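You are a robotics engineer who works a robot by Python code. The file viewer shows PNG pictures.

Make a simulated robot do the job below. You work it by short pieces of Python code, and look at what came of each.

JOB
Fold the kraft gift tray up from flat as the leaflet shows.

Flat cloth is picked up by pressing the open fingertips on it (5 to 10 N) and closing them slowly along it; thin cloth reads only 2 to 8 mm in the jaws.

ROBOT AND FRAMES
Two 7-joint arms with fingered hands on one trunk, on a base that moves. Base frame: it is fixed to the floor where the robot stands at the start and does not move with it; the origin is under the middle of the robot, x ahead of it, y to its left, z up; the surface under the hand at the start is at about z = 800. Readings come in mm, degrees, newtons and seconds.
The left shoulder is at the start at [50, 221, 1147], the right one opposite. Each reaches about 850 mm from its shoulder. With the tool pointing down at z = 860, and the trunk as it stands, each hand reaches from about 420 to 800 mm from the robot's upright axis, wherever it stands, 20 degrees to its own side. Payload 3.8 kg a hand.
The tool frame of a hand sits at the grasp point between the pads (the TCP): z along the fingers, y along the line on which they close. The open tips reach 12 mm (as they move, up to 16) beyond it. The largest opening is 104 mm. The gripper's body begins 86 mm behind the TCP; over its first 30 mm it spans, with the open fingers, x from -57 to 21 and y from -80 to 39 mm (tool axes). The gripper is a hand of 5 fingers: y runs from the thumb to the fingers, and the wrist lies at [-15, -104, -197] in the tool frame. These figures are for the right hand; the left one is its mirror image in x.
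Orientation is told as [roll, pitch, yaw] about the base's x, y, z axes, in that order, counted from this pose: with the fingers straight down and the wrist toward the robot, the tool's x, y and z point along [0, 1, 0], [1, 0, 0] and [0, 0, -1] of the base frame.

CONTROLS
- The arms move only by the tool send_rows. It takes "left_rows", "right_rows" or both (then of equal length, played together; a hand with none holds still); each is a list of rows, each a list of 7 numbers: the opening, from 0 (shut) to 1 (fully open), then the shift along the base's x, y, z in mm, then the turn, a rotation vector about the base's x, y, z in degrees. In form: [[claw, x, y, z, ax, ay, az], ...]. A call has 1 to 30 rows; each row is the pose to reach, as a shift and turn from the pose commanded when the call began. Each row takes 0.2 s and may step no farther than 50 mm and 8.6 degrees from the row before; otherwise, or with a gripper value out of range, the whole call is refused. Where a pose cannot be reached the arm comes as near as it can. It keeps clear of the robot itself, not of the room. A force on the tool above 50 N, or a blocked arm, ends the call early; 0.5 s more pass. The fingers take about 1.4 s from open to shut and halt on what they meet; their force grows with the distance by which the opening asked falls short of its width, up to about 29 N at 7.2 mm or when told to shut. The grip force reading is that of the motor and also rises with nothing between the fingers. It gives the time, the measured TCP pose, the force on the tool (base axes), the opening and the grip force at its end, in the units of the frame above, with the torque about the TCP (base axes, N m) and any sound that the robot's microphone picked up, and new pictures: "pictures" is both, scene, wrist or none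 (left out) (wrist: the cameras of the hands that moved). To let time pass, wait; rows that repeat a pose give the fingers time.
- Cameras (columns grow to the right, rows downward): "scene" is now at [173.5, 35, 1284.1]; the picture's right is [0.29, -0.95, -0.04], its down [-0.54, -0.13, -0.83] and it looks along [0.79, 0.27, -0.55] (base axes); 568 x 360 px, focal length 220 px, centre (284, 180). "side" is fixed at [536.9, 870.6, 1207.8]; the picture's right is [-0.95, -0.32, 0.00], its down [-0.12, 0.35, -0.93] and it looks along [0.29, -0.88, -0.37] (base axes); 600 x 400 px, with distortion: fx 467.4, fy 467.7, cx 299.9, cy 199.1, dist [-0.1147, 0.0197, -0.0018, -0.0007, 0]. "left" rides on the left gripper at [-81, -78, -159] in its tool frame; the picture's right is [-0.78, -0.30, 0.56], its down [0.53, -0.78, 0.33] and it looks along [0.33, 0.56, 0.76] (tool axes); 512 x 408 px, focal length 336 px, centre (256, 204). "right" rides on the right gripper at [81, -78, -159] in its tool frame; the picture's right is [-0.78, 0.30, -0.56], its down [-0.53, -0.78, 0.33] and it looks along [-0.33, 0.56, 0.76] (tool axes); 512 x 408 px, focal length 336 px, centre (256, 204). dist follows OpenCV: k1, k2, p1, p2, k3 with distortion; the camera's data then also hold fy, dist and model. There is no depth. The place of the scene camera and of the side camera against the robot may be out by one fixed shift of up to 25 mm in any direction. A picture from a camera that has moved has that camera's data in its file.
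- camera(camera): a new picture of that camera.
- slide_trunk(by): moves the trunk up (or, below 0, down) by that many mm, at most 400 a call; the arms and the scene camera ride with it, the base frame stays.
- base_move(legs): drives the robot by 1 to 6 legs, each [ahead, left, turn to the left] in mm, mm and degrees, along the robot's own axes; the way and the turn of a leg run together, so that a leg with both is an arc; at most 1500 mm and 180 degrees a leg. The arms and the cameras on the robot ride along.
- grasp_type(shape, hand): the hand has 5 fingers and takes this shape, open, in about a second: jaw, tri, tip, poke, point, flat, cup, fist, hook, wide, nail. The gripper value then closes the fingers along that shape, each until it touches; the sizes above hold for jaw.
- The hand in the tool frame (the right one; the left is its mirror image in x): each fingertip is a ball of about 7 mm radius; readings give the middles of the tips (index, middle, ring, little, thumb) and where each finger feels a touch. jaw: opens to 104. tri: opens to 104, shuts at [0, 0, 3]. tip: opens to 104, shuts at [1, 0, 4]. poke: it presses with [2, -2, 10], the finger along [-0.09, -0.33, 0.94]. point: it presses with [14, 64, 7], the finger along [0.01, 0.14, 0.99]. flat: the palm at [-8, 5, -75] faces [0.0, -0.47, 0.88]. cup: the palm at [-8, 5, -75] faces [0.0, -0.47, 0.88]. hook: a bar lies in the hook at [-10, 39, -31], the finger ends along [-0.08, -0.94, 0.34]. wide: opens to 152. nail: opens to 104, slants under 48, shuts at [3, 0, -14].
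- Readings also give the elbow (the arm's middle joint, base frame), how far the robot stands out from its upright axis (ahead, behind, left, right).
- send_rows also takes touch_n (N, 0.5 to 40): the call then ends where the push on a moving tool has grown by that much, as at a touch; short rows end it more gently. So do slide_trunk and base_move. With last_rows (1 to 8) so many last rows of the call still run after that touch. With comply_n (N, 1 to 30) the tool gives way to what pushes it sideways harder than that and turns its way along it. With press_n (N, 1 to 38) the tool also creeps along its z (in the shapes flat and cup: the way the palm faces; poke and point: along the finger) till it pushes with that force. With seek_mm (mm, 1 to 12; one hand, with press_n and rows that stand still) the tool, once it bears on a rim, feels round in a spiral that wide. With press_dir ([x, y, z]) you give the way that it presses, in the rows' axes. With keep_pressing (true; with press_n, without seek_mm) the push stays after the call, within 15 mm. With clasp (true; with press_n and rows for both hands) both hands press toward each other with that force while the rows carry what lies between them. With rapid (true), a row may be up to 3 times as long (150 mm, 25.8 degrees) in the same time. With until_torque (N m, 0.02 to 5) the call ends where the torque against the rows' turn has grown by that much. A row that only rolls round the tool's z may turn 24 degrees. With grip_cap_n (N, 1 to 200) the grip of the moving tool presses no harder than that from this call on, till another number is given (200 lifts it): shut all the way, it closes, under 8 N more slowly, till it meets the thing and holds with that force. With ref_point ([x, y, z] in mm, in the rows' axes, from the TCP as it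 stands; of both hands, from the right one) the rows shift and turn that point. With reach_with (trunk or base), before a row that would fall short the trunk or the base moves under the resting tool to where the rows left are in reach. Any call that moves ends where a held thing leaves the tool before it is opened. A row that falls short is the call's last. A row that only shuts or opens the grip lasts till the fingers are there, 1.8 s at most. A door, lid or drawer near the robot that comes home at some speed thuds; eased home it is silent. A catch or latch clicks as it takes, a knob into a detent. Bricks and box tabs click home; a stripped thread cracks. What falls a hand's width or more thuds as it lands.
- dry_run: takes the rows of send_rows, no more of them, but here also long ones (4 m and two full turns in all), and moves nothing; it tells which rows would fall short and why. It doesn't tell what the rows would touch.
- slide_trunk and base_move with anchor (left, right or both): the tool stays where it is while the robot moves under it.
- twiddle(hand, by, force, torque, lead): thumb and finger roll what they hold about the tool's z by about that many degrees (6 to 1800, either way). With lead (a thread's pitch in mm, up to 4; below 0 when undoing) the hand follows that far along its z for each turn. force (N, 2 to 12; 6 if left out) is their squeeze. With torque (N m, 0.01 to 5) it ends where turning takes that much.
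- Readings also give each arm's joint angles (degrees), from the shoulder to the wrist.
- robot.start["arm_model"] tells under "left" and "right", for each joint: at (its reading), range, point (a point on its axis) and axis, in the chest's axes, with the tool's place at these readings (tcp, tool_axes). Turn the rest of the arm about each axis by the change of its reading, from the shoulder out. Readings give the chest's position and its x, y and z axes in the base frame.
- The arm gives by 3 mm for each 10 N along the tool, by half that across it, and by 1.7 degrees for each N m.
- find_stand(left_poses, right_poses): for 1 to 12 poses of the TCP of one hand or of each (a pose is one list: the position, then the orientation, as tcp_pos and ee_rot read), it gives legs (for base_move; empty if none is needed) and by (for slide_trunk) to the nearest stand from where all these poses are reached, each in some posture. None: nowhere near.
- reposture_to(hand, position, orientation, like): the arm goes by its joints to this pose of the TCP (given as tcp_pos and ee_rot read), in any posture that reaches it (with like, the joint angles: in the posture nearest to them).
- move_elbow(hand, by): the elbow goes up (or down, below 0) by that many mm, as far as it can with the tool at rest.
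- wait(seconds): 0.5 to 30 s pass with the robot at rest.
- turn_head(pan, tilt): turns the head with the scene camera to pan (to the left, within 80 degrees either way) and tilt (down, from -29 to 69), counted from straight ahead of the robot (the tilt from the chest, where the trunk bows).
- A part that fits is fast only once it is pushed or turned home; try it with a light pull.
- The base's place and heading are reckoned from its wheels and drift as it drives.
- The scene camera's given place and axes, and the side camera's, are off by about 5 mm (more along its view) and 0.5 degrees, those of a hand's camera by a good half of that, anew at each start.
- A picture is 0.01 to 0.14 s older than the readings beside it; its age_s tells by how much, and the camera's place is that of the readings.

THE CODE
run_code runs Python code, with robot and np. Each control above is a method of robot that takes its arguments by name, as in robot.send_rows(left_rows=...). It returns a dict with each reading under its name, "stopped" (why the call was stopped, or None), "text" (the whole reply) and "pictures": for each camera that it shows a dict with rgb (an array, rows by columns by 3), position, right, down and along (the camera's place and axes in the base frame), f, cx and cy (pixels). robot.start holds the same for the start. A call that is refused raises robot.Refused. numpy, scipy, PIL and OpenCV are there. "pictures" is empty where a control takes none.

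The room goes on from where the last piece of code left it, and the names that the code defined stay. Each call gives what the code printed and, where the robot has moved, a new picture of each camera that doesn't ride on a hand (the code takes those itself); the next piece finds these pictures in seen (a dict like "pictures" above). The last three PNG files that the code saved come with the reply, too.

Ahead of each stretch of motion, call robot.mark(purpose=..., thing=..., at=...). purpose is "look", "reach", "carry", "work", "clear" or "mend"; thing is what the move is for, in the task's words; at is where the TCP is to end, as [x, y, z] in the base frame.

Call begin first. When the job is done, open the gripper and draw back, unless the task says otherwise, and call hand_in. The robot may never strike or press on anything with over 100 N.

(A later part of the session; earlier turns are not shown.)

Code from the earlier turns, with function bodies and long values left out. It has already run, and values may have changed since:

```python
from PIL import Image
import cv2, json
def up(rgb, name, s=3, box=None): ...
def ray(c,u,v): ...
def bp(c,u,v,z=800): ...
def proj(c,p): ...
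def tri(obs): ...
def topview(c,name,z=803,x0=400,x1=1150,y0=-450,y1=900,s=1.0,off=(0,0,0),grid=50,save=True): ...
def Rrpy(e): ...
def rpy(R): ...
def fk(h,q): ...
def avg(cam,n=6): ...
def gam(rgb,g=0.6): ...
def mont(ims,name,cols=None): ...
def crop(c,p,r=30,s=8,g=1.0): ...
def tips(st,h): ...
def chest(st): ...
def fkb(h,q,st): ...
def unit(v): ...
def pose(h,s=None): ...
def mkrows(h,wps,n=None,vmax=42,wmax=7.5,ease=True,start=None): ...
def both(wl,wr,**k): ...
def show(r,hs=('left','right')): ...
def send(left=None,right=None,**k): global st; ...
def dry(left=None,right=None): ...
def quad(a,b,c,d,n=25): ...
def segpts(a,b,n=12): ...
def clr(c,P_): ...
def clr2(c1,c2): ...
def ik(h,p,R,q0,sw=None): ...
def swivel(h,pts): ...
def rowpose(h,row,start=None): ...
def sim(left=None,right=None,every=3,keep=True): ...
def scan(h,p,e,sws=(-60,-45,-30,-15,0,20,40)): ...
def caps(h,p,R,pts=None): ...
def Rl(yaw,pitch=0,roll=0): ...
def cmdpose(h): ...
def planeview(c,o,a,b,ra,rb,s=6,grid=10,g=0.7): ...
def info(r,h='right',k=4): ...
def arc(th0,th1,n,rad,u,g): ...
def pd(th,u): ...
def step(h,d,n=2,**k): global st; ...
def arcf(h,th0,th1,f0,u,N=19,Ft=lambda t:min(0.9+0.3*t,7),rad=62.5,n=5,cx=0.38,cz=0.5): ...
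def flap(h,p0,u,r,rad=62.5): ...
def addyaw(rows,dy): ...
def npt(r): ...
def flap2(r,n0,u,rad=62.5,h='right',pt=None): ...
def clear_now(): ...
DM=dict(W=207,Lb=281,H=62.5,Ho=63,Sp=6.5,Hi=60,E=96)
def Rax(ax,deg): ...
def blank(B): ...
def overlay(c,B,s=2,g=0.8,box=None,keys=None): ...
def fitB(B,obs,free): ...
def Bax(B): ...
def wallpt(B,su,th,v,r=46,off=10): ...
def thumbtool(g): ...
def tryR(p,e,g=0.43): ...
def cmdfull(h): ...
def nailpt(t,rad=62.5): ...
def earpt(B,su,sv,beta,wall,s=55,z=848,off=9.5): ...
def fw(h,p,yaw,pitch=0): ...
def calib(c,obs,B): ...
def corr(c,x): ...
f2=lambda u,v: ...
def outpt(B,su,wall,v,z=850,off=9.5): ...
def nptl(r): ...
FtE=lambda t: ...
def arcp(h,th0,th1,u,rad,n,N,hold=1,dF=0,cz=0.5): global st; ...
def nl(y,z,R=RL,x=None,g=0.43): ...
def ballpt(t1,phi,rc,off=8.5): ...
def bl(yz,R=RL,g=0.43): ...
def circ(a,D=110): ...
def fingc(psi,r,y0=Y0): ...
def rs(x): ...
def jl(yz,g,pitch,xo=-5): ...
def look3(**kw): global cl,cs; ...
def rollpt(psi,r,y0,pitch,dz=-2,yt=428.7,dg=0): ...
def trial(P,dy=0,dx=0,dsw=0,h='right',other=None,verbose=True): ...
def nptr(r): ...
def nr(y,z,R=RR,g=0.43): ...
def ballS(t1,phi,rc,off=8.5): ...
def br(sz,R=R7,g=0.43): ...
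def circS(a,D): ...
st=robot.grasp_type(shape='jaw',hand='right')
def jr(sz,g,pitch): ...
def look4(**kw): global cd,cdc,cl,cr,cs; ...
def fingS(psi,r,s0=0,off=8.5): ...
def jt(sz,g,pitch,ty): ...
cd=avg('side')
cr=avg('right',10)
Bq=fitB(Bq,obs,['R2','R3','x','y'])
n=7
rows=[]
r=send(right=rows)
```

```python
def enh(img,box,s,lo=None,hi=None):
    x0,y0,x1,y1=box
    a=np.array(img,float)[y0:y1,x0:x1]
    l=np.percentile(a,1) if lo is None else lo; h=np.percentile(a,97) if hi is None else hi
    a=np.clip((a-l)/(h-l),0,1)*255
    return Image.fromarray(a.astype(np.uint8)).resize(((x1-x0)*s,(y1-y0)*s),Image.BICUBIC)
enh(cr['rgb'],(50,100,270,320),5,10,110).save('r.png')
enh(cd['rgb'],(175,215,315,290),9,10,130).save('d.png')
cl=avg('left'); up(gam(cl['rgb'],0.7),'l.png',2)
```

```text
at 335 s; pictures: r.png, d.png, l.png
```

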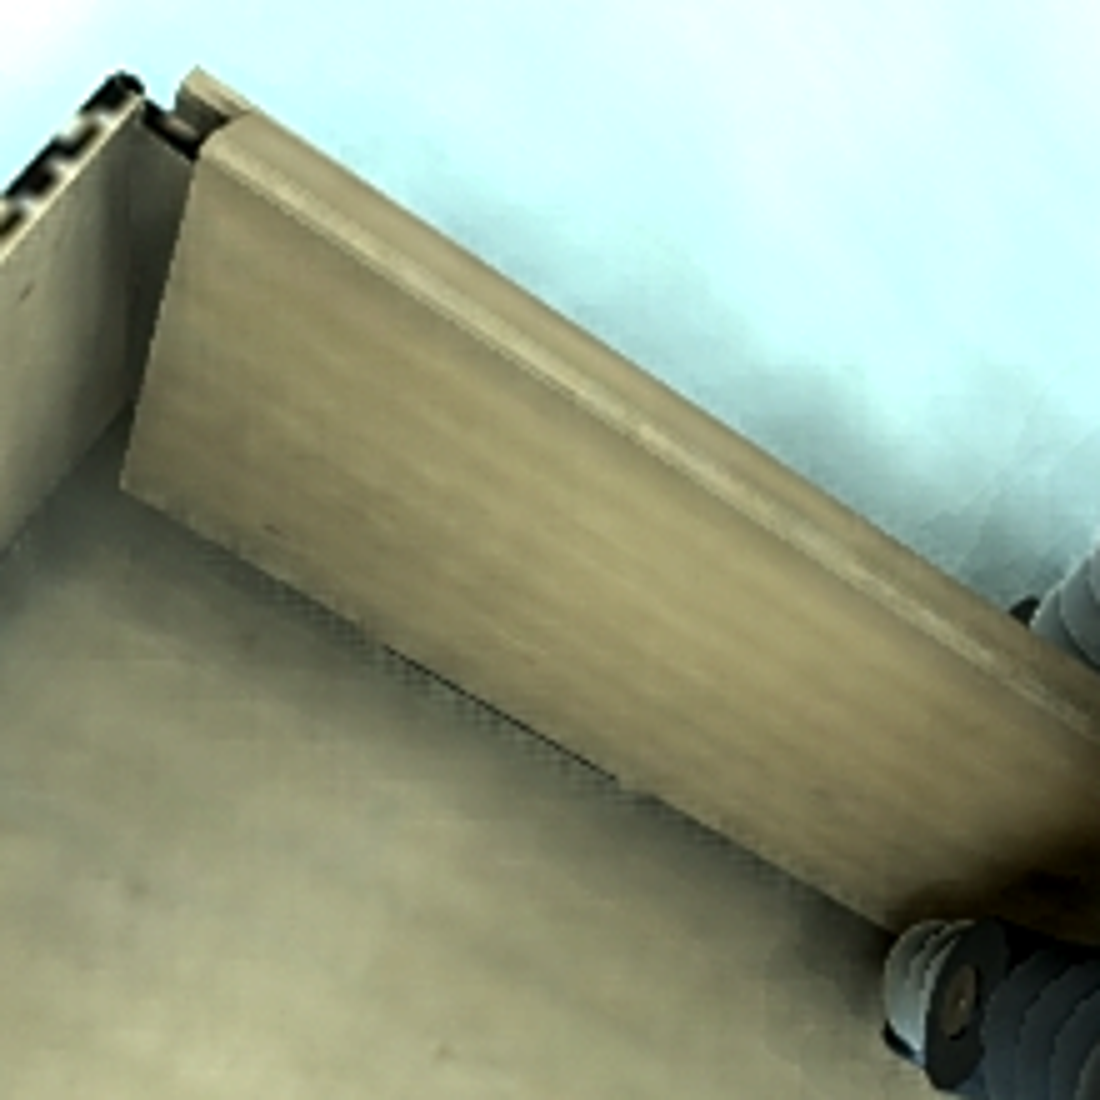

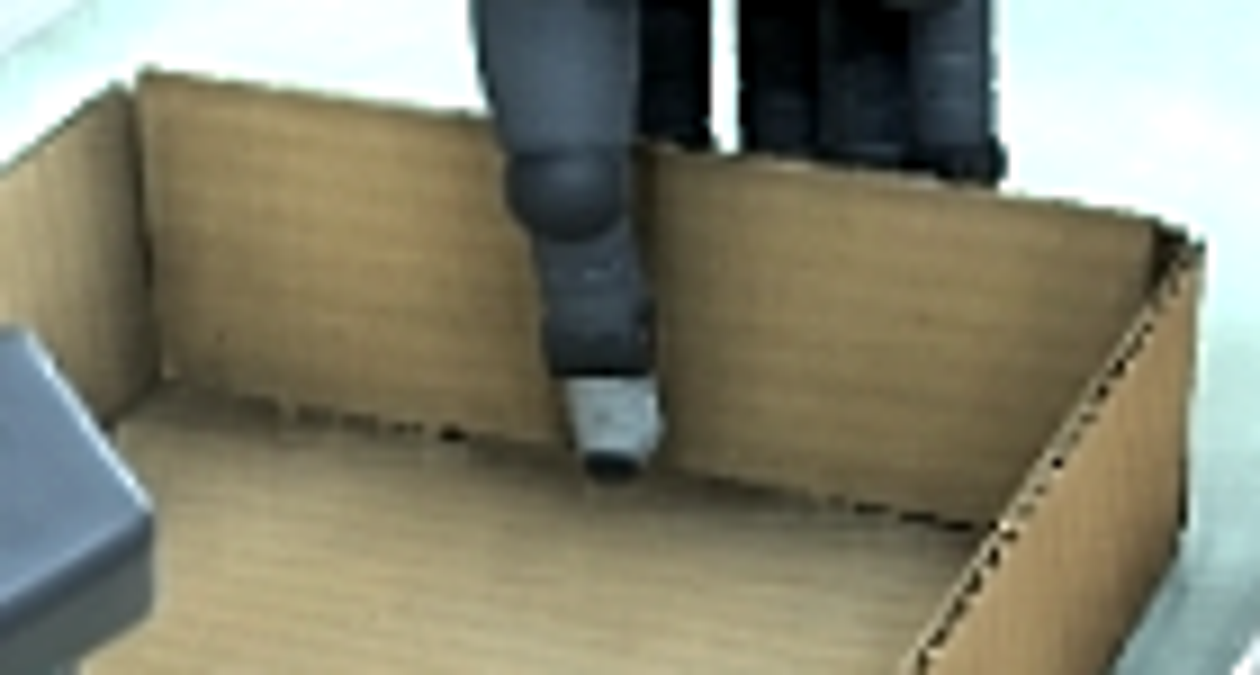

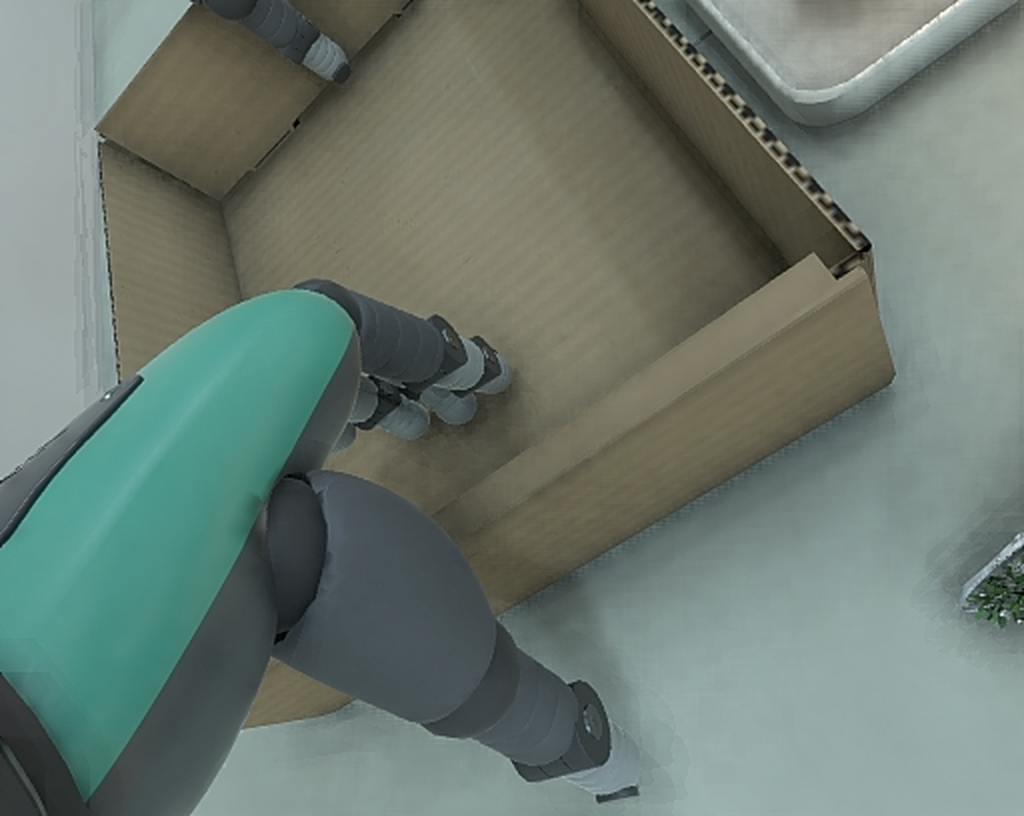

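```python
enh(cl['rgb'],(90,0,220,115),9,10,150).save('l.png')
r=robot.wait(seconds=0.5) if False else None
print(cl['position'],cl['along'])
```

```text
[735.7 580.1 983.2] [ 0.4 -0.5 -0.8]
at 335 s; pictures: l.png
```

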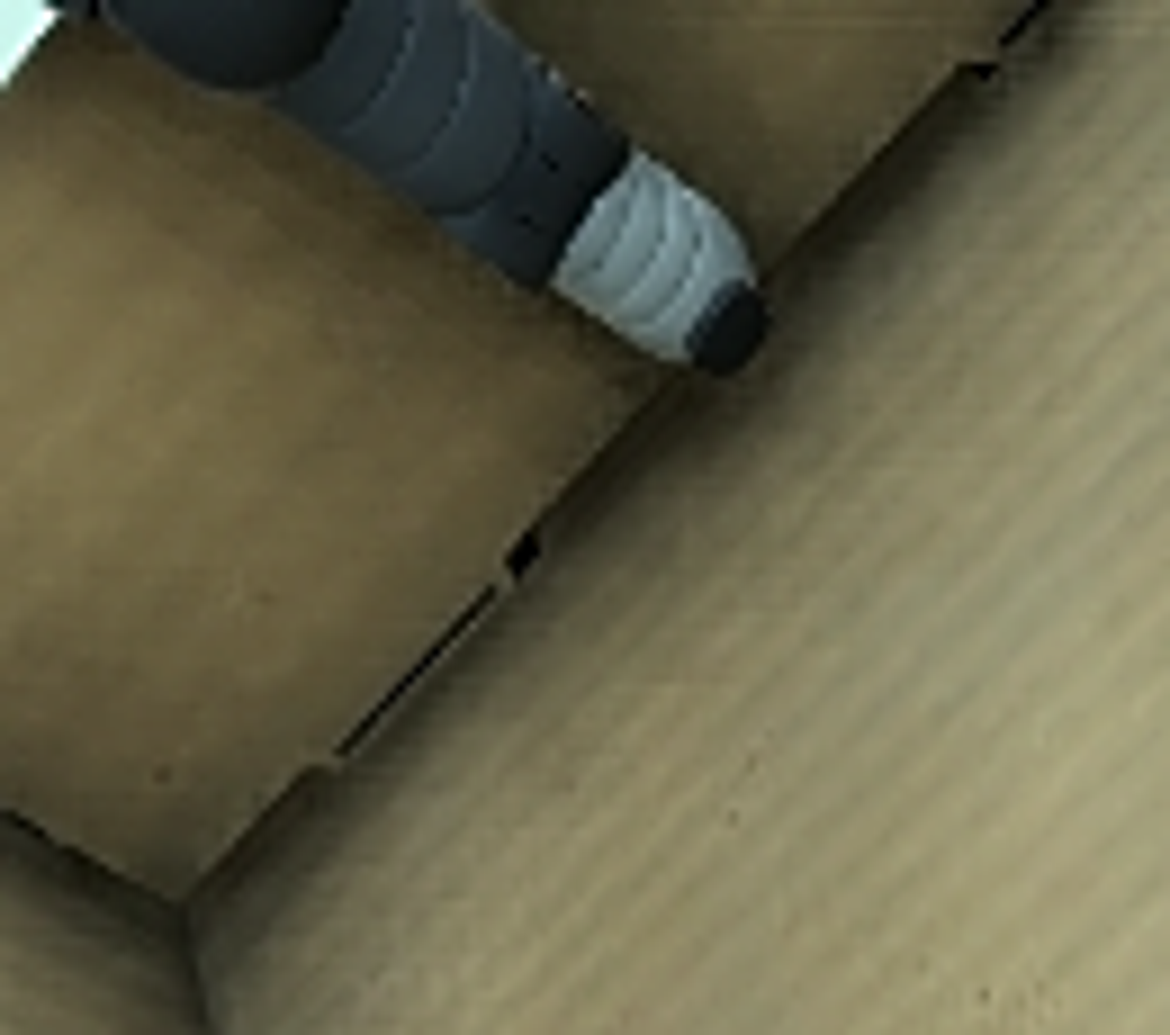

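```python
def ray(c,u,v):
    d=np.array(c['along'])+np.array(c['right'])*(u-c['cx'])/c['f']+np.array(c['down'])*(v-c['cy'])/c['f']
    return np.array(c['position'],float),d/np.linalg.norm(d)
def tri2(rs):
    A=np.zeros((3,3)); b=np.zeros(3)
    for o,d in rs:
        M=np.eye(3)-np.outer(d,d); A+=M; b+=M@o
    x=np.linalg.solve(A,b); return x.round(1),[round(float(np.linalg.norm((np.eye(3)-np.outer(d,d))@(x-o))),1) for o,d in rs]
R_=lambda u,v: ray(cr,50+u/5,100+v/5); L_=lambda u,v: ray(cl,90+u/9,v/9)
print('low corner',tri2([R_(120,487),L_(185,905)]))
print('top corner',tri2([R_(200,152),ray(cl,96/2,129/2)]))
print('tab line a',tri2([R_(385,645),L_(340,757)]))
print('tab line b',tri2([R_(620,778),L_(495,588)]))
```

```text
low corner (array([921.4, 263.1, 809.2]), [0.8, 0.8])
top corner (array([924.3, 256.8, 871.7]), [1.0, 1.0])
tab line a (array([893.5, 263.2, 808. ]), [0.4, 0.4])
tab line b (array([865.7, 262.7, 808. ]), [0.6, 0.6])
at 335 s; pictures: none, as the robot has not moved
```

```python
ray2=ray
def ray(c,u,v):
    if c.get('dist') is not None:
        K=np.array([[c['f'],0,c['cx']],[0,c.get('fy',c['f']),c['cy']],[0,0,1.]])
        x,y=cv2.undistortPoints(np.array([[[u,v]]],float),K,np.array(c['dist'],float))[0,0]
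    else: x,y=(u-c['cx'])/c['f'],(v-c['cy'])/c['f']
    d=np.array(c['along'])+np.array(c['right'])*x+np.array(c['down'])*y
    return d/np.linalg.norm(d)
def ray2(c,u,v): return np.array(c['position'],float),ray(c,u,v)
R_=lambda u,v: ray2(cr,50+u/5,100+v/5); L_=lambda u,v: ray2(cl,90+u/9,v/9)
print(DM)
Image.fromarray(overlay(cl,Bq,2)).save('l.png')
enh(cl['rgb'],(35,0,155,125),8,10,150).save('d.png')
enh(cr['rgb'],(0,90,150,290),5,10,110).save('r.png')
```

```text
{'W': 207, 'Lb': 281, 'H': 62.5, 'Ho': 63.5, 'Sp': 6.5, 'Hi': 60.5, 'E': 96}
at 335 s; pictures: l.png, d.png, r.png
```

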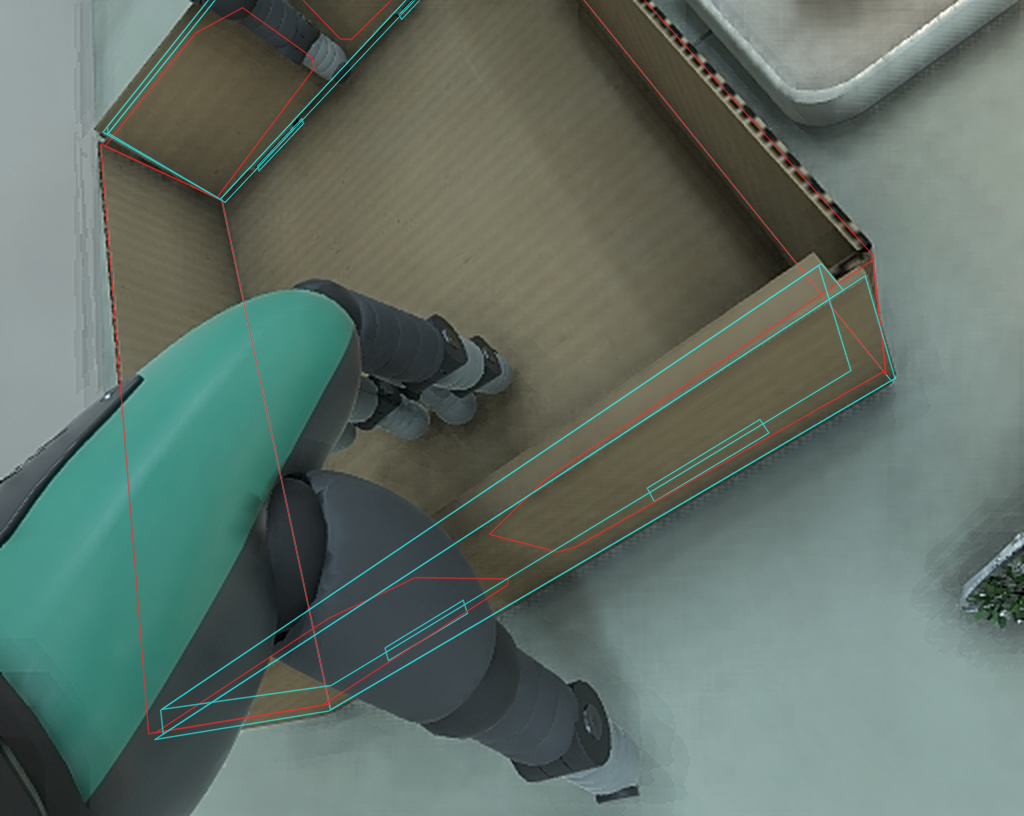

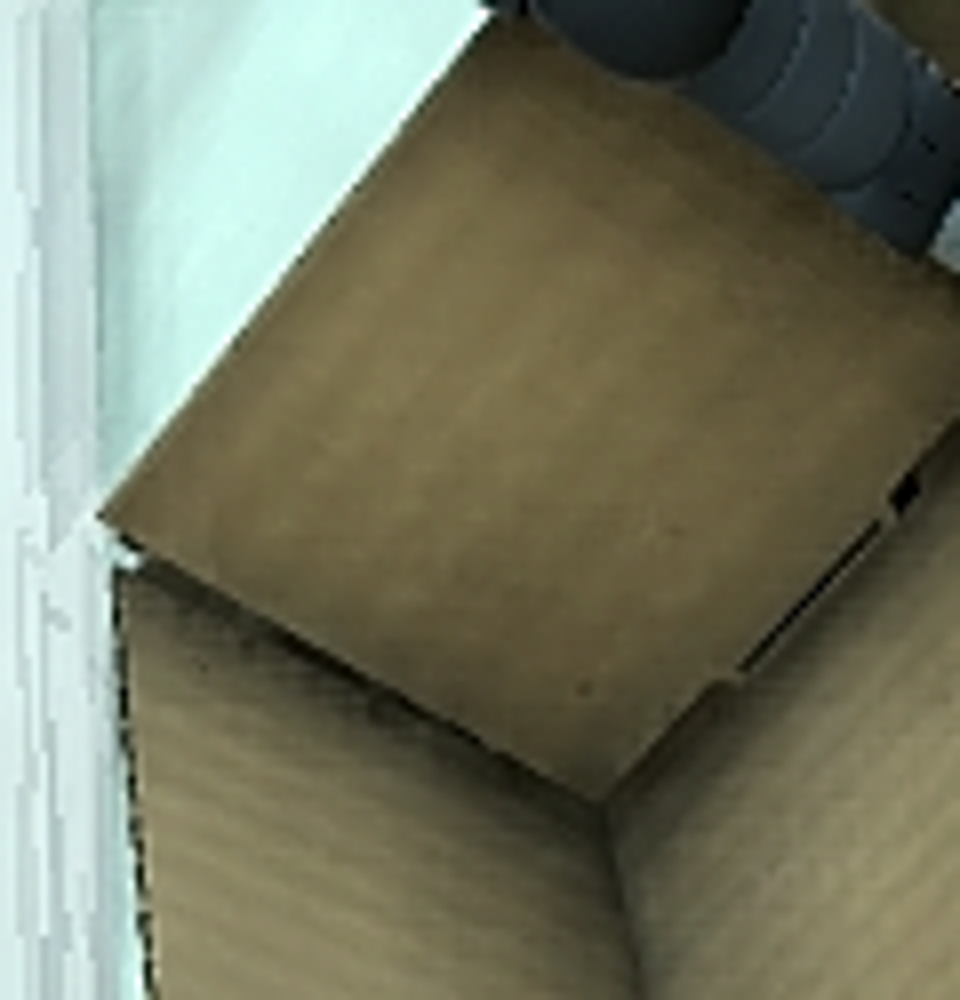

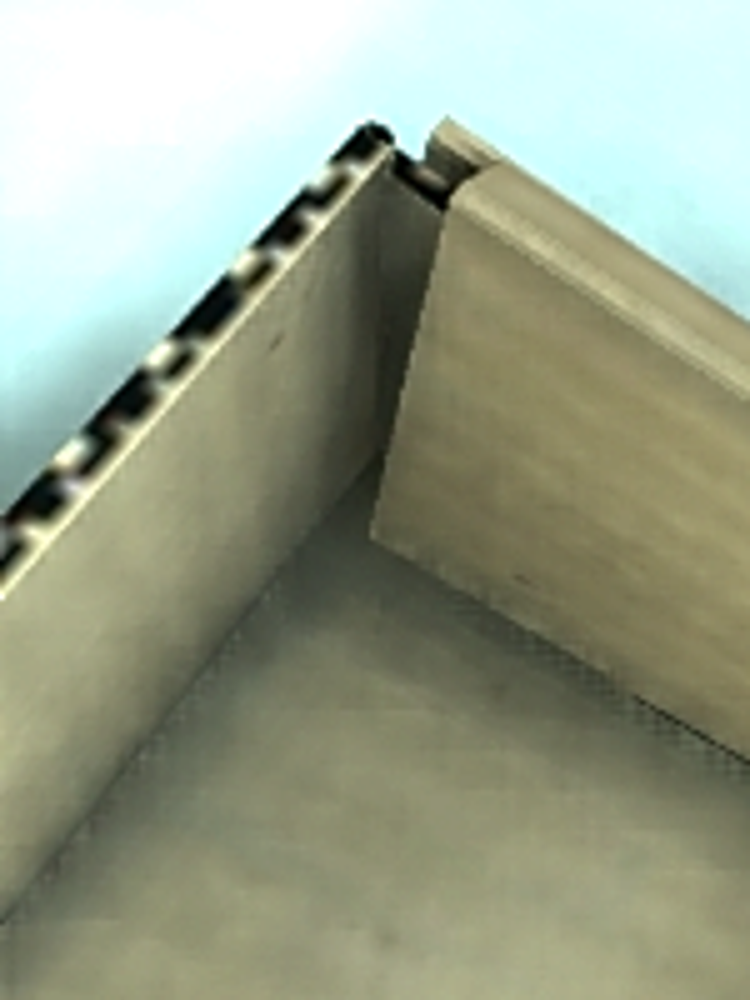

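```python
def onx(c,u,v,x):
    o,d=ray2(c,u,v); return (o+d*(x-o[0])/d[0]).round(1)
enh(cr['rgb'],(62,102,112,142),24,10,130).save('r.png')
Q=lambda u,v,x: onx(cr,u/5,90+v/5,x)
print('outer top corner',Q(447,118,928.8),Q(428,143,928.8))
print('spine outer end',Q(500,163,924.8),'spine inner end',Q(450,200,924.5))
print('low corner',Q(370,537,921.6))
print('far wall top corner',Q(372,125,934.5),Q(392,148,931.5))
print('far wall/floor line',Q(5,915,926.3),Q(370,467,926.3))
print(st['right_fingertips'])
```

```text
outer top corner [928.8 251.7 870.1] [928.8 253.6 869.4]
spine outer end [924.8 251.7 868.9] spine inner end [924.5 258.9 875.7]
low corner [921.6 265.  815.2]
far wall top corner [934.5 249.8 858. ] [931.5 252.6 863.1]
far wall/floor line [926.3 305.6 807.8] [926.3 257.  806.2]
[[5.9, 6.0, 4.5], [-10.5, 6.0, 3.2], [-27.2, 6.4, -1.3], [-43.2, 4.3, -13.0], [0.4, -17.5, 3.1]]
at 335 s; pictures: r.png
```

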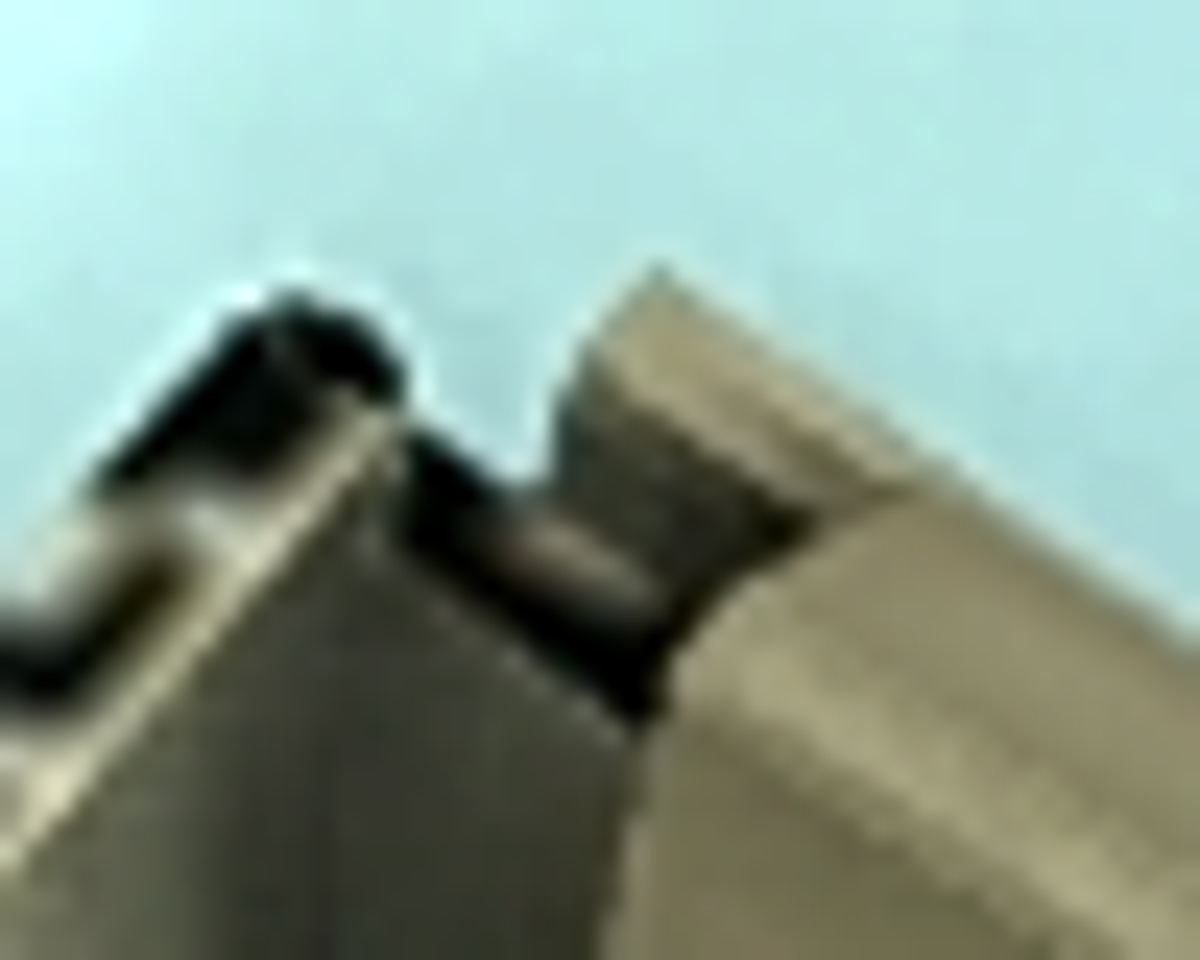

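```python
print('far wall top corner',tri2([ray2(cr,62+330/24,102+350/24),ray2(cl,35+118/8,568/8)]))
print('inner top corner',tri2([ray2(cr,62+690/24,102+640/24),ray2(cl,35+97/8,515/8)]))
print('inner low corner',tri2([ray2(cr,370/5,90+537/5),ray2(cl,35+600/8,803/8)]))
print('speck',tri2([R_(270,527),L_(160,775)]))
print('slot square on floor',bp(cl,90+523/9,557/9,803), 'left end bottom corner',bp(cl,893/2,378/2,800))
print('far wall/floor line L',bp(cl,35+605/8,815/8,803),bp(cl,35+645/8,1000/8,803))
print('far wall/floor line R',bp(cr,1,90+915/5,803),bp(cr,370/5,90+467/5,803))
```

```text
far wall top corner (array([931.4, 253.2, 866.1]), [0.8, 0.8])
inner top corner (array([924.5, 256.5, 872.2]), [0.7, 0.7])
inner low corner (array([921.4, 263.3, 809.9]), [0.8, 0.8])
speck (array([908.4, 262.3, 821.1]), [0.7, 0.7])
slot square on floor [864.  252.8 803. ] left end bottom corner [717.9 525.  800. ]
far wall/floor line L [927.6 253.3 803. ] [927.1 290.8 803. ]
far wall/floor line R [926.8 305.6 803. ] [926.7 256.1 803. ]
at 335 s; pictures: none, as the robot has not moved
```

```python
robot.mark(purpose='work',thing='right inner wall of the gift tray',at=[825,246,816])
rows=[[0.0,0,0,0,-9.0*f,0,0] for f in (0.12,0.3,0.5,0.7,0.88,1.0)]
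r=send(right=rows,ref_point=[0,3,-2])
info(r,'right',4); print(tips(r,'right')); print(r['right_fingertips'])
```

```text
t 336.5 stopped: None
  left [819.3, 517.2, 819.7] [1.1, 5.1, -90.2] F [-1.7, 2.2, 22.2] T [-1.28, -0.18, -0.14] w 103.0 ff 0.1 elb [553.7, 774.9, 1056.2]
  right [825.4, 248.5, 817.7] [-0.2, -1.1, -88.6] F [-0.4, -3.2, 0.0] T [0.02, -0.07, 0.26] w 4.9 ff 28.8 elb [543.2, 187.8, 1087.4]
   > left_still pressing with: 22
   > left_touch: [-, [7.8, 61.6, 12.1], -, -, -]
   > right_touch: [[6.2, 1.9, 4.0], [-11.3, 1.3, 4.2], [-27.1, 1.0, 0.0], [-43.1, 0.7, -12.4], [-0.6, -11.7, 2.1]]
   > right joints allow a turn about the tool's z of: [40.0, -110.0]
   > stops so far: 1
  tip [824.7 264.9 815.2] tool [-0.3, -16.5, 2.2] touch [[6.2, 1.9, 4.0], [-11.3, 1.3, 4.2], [-27.1, 1.0, 0.0], [-43.1, 0.7, -12.4], [-0.6, -11.7, 2.1]]
  touch 0 [831.6 246.7 813.7] rel [0.2 4.1 0.4]
  touch 1 [814.1 246.8 813.6] rel [ 0.8  4.5 -1.3]
  touch 2 [798.3 246.8 817.8] rel [-0.7  5.3  0. ]
  touch 3 [782.4 247.  830.3] rel [-0.   4.5 -0.2]
  touch 4 [824.5 260.1 815.4] rel [-0.2 -4.8  0.2]
[[831.4 242.6 813.3]
 [813.3 242.3 814.9]
 [799.1 241.6 817.8]
 [782.4 242.5 830.4]
 [824.7 264.9 815.2]]
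[[5.9, 6.0, 4.5], [-12.2, 5.8, 3.0], [-26.5, 6.3, 0.1], [-43.2, 5.2, -12.5], [-0.3, -16.5, 2.2]]
at 337 s; pictures: scene, side
```

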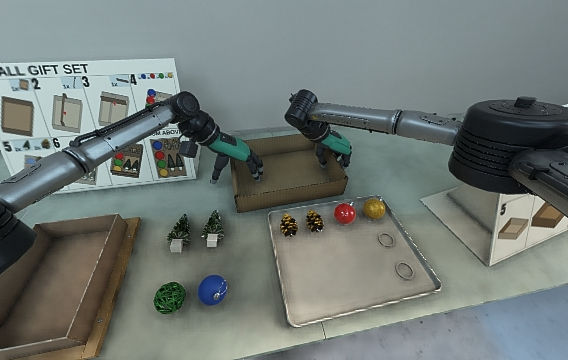

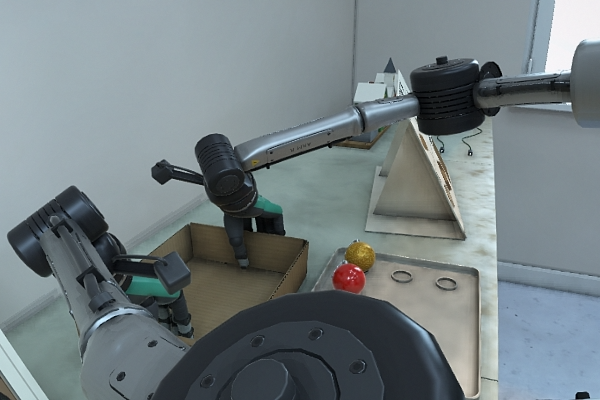

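```python
cr=avg('right'); cl=avg('left'); cd=avg('side')
enh(cr['rgb'],(50,70,270,290),5,10,110).save('r.png')
enh(cl['rgb'],(35,0,215,125),6,10,150).save('l.png')
enh(cd['rgb'],(175,215,315,290),9,10,130).save('d.png')
print(st['robot x, y, heading'],st['chest position'])
```

```text
[228.3, 519.0, 0.1] [235.5, 521.6, 1152.0]
at 337 s; pictures: r.png, l.png, d.png
```

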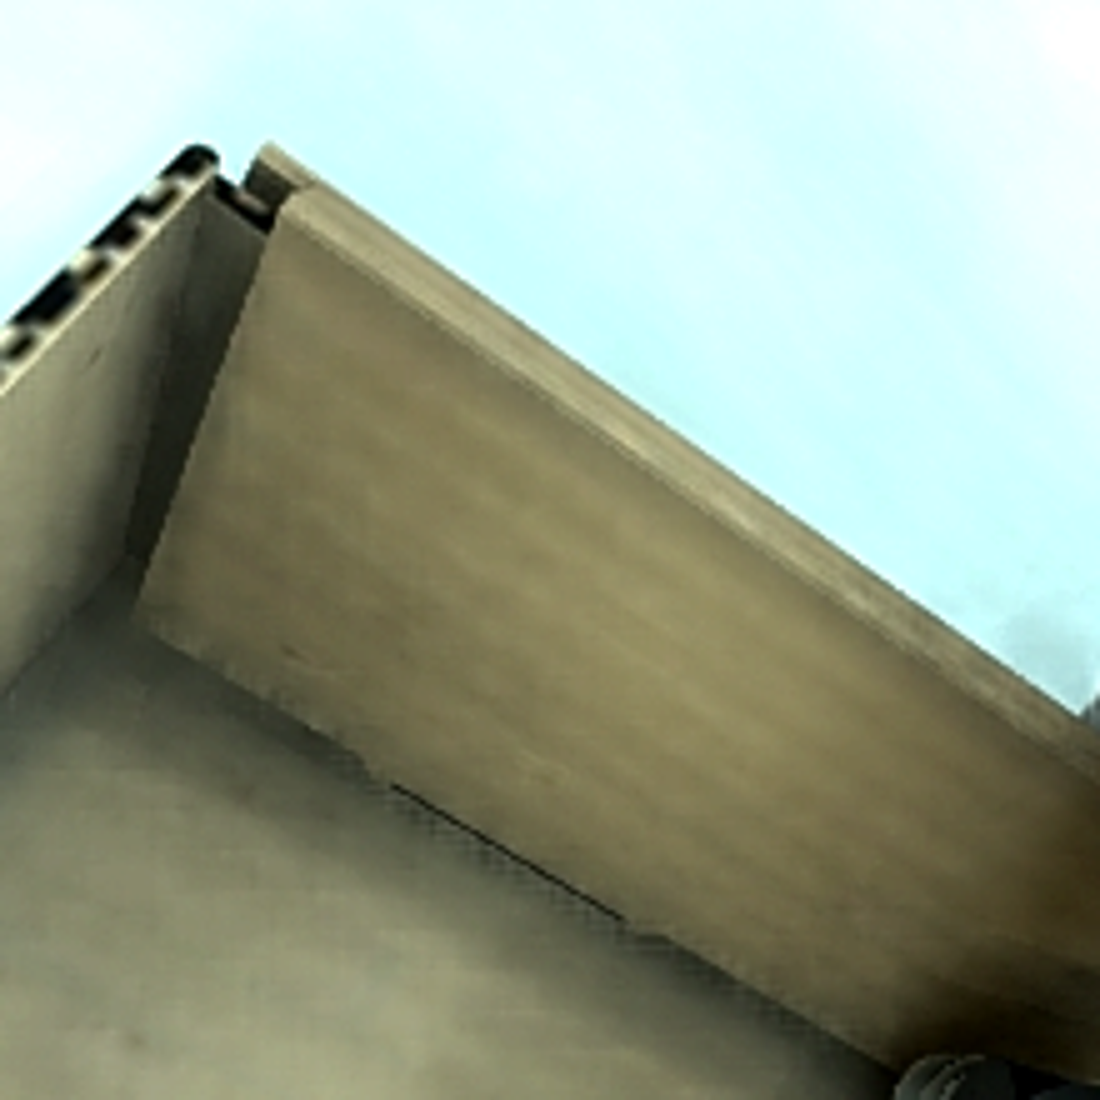

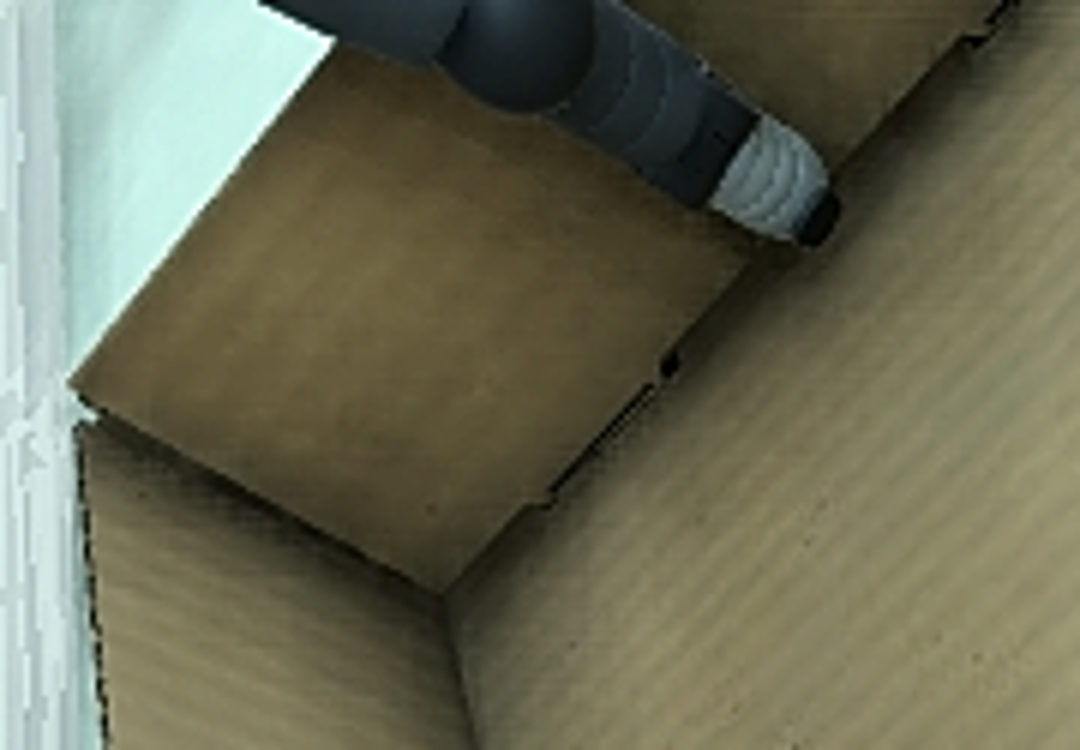

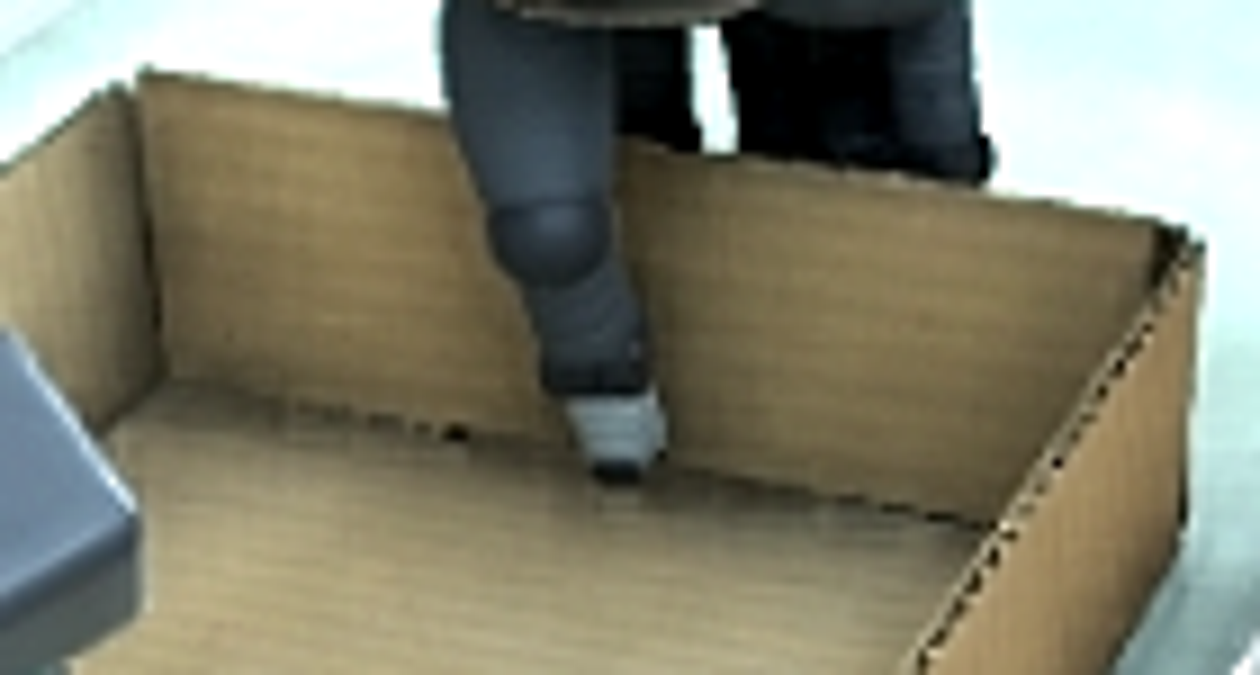

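```python
P=lambda u,v,z: bp(cr,50+u/5,70+v/5,z).round(1)
for z in (803,805,807.5): print(z,'ear/floor corner',P(125,557,z),'low corner',P(131,612,z),'tab line',P(392,785,z),P(625,918,z),'edge',P(365,760,z),P(665,932,z),P(890,1062,z))
print('far top',P(205,160,864),'ear top inner',P(215,192,862),P(268,232,862),'outer top',P(268,142,866),P(250,165,866),'inner top',P(283,205,869))
L6=lambda u,v: ray2(cl,35+u/6,v/6); R5=lambda u,v: ray2(cr,50+u/5,70+v/5)
print('low',tri2([R5(131,612),L6(440,595)]),'top',tri2([R5(283,205),L6(68,383)]),'far',tri2([R5(205,160),L6(80,425)]))
print('tab',tri2([R5(392,785),L6(550,497)]),tri2([R5(625,918),L6(655,385)]))
print('slot',bp(cl,35+676/6,372/6,803),bp(cl,35+664/6,360/6,803),'corner',bp(cl,35+445/6,600/6,803))
enh(cl['rgb'],(112,48,158,92),22,10,150).save('l.png')
enh(cr['rgb'],(110,210,195,270),14,20,110).save('r.png')
```

```text
803 ear/floor corner [926.  252.6 803. ] low corner [922.4 257.2 803. ] tab line [892.7 258.7 803. ] [864.5 258.1 803. ] edge [896.3 257.9 803. ] [859.8 257.1 803. ] [828.8 256.5 803. ]
805 ear/floor corner [925.7 253.5 805. ] low corner [922.1 258.1 805. ] tab line [892.8 259.5 805. ] [865.  258.9 805. ] edge [896.4 258.7 805. ] [860.3 257.9 805. ] [829.7 257.4 805. ]
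807.5 ear/floor corner [925.4 254.7 807.5] low corner [921.9 259.1 807.5] tab line [893.  260.6 807.5] [865.6 260.  807.5] edge [896.5 259.8 807.5] [861.  259.  807.5] [830.8 258.4 807.5]
far top [931.4 251.1 864. ] ear top inner [930.  251.5 862. ] [925.6 251.7 862. ] outer top [928.9 248.1 866. ] [928.7 250.7 866. ] inner top [924.8 254.  869. ]
low (array([921.4, 258.9, 807.9]), [0.6, 0.6]) top (array([923.8, 254.5, 870.7]), [1.0, 1.0]) far (array([930.8, 251.4, 865. ]), [0.6, 0.6])
tab (array([892.5, 259.7, 806. ]), [0.4, 0.4]) (array([864.6, 258.7, 805.4]), [0.6, 0.6])
slot [861.  255.6 803. ] [862.6 250.2 803. ] corner [925.1 251.9 803. ]
at 337 s; pictures: l.png, r.png
```

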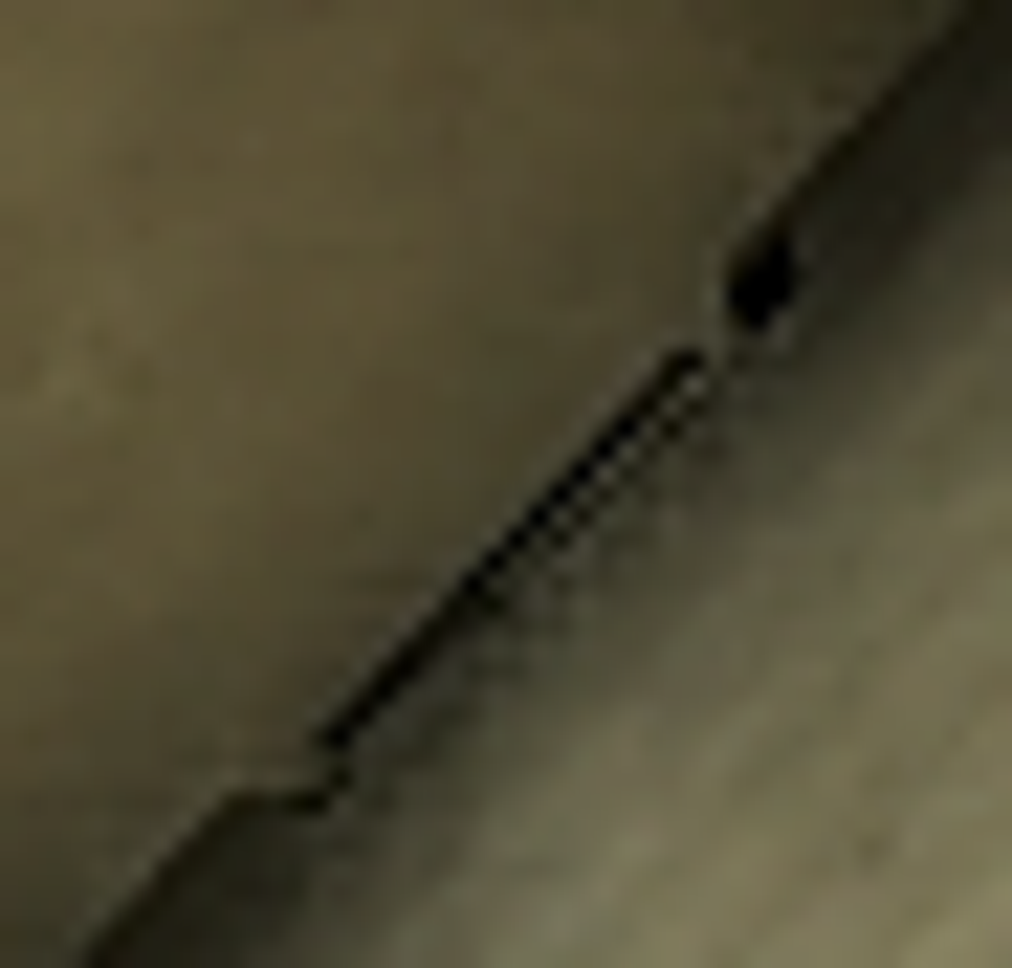

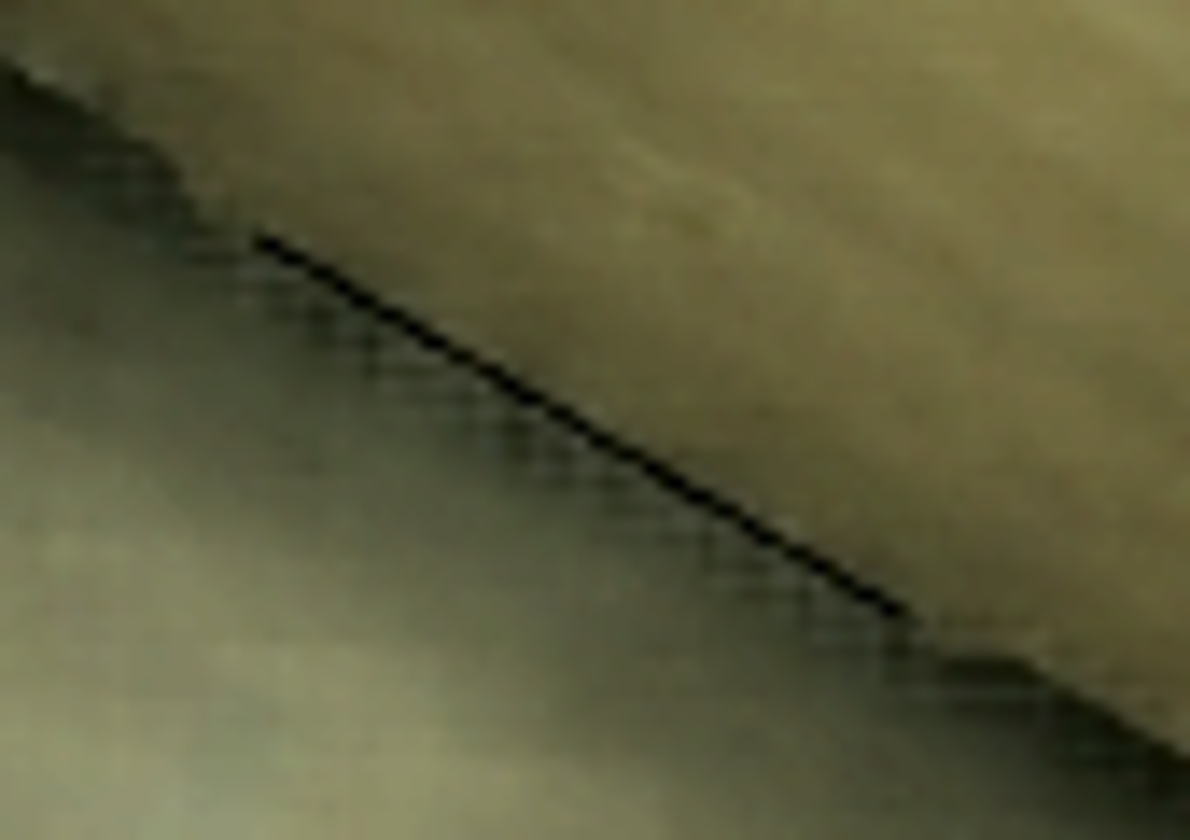

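```python
robot.mark(purpose='work',thing='right inner wall of the gift tray',at=[825,248,815])
rows=[[0.0,0,0,-2.5*f,-8.0*f,0,0] for f in (0.15,0.35,0.6,0.85,1.0)]
r=send(right=rows,ref_point=[0,5,-2])
info(r,'right',4); print(tips(r,'right')); print(r['right_fingertips'])
cr=avg('right'); cl=avg('left'); cd=avg('side')
enh(cr['rgb'],(50,40,270,280),5,10,110).save('r.png')
enh(cl['rgb'],(35,0,215,125),6,10,150).save('l.png')
```

```text
t 338.0 stopped: None
  left [820.1, 517.6, 820.3] [0.9, 5.2, -90.3] F [-1.3, 3.7, 23.0] T [-1.36, -0.18, -0.09] w 102.9 ff 0.0 elb [553.3, 772.1, 1059.0]
  right [825.1, 248.6, 817.4] [-0.1, -9.0, -88.7] F [1.3, -3.7, 0.3] T [0.16, -0.01, 0.37] w 4.7 ff 28.9 elb [547.7, 200.7, 1086.9]
   > left_still pressing with: 22
   > left_touch: [-, [8.5, 60.9, 11.6], -, -, -]
   > right_touch: [[6.3, 1.2, 3.2], [-12.1, 1.0, 2.8], [-27.4, 2.2, -1.0], [-43.4, 2.3, -13.3], [0.2, -8.7, 2.1]]
   > right joints allow a turn about the tool's z of: [30.0, -110.0]
   > stops so far: 1
  tip [824.4 262.1 812.9] tool [-0.4, -14.0, 2.3] touch [[6.3, 1.2, 3.2], [-12.1, 1.0, 2.8], [-27.4, 2.2, -1.0], [-43.4, 2.3, -13.3], [0.2, -8.7, 2.1]]
  touch 0 [831.4 247.1 814.4] rel [0.2 3.4 0.4]
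  touch 1 [813.  246.9 814.8] rel [-0.   4.8 -0.6]
  touch 2 [797.8 246.  818.8] rel [-1.   4.2  0.4]
  touch 3 [781.7 247.4 831. ] rel [-0.5  5.1  0.9]
  touch 4 [825.1 256.9 814. ] rel [ 0.7 -5.2  1. ]
[[831.2 243.6 814. ]
 [813.  242.1 815.4]
 [798.7 241.8 818.3]
 [782.3 242.3 830.1]
 [824.4 262.1 812.9]]
[[6.0, 4.5, 4.1], [-12.2, 5.8, 3.0], [-26.5, 6.3, 0.1], [-43.0, 7.2, -11.6], [-0.4, -14.0, 2.3]]
at 338 s; pictures: scene, side, r.png, l.png
```

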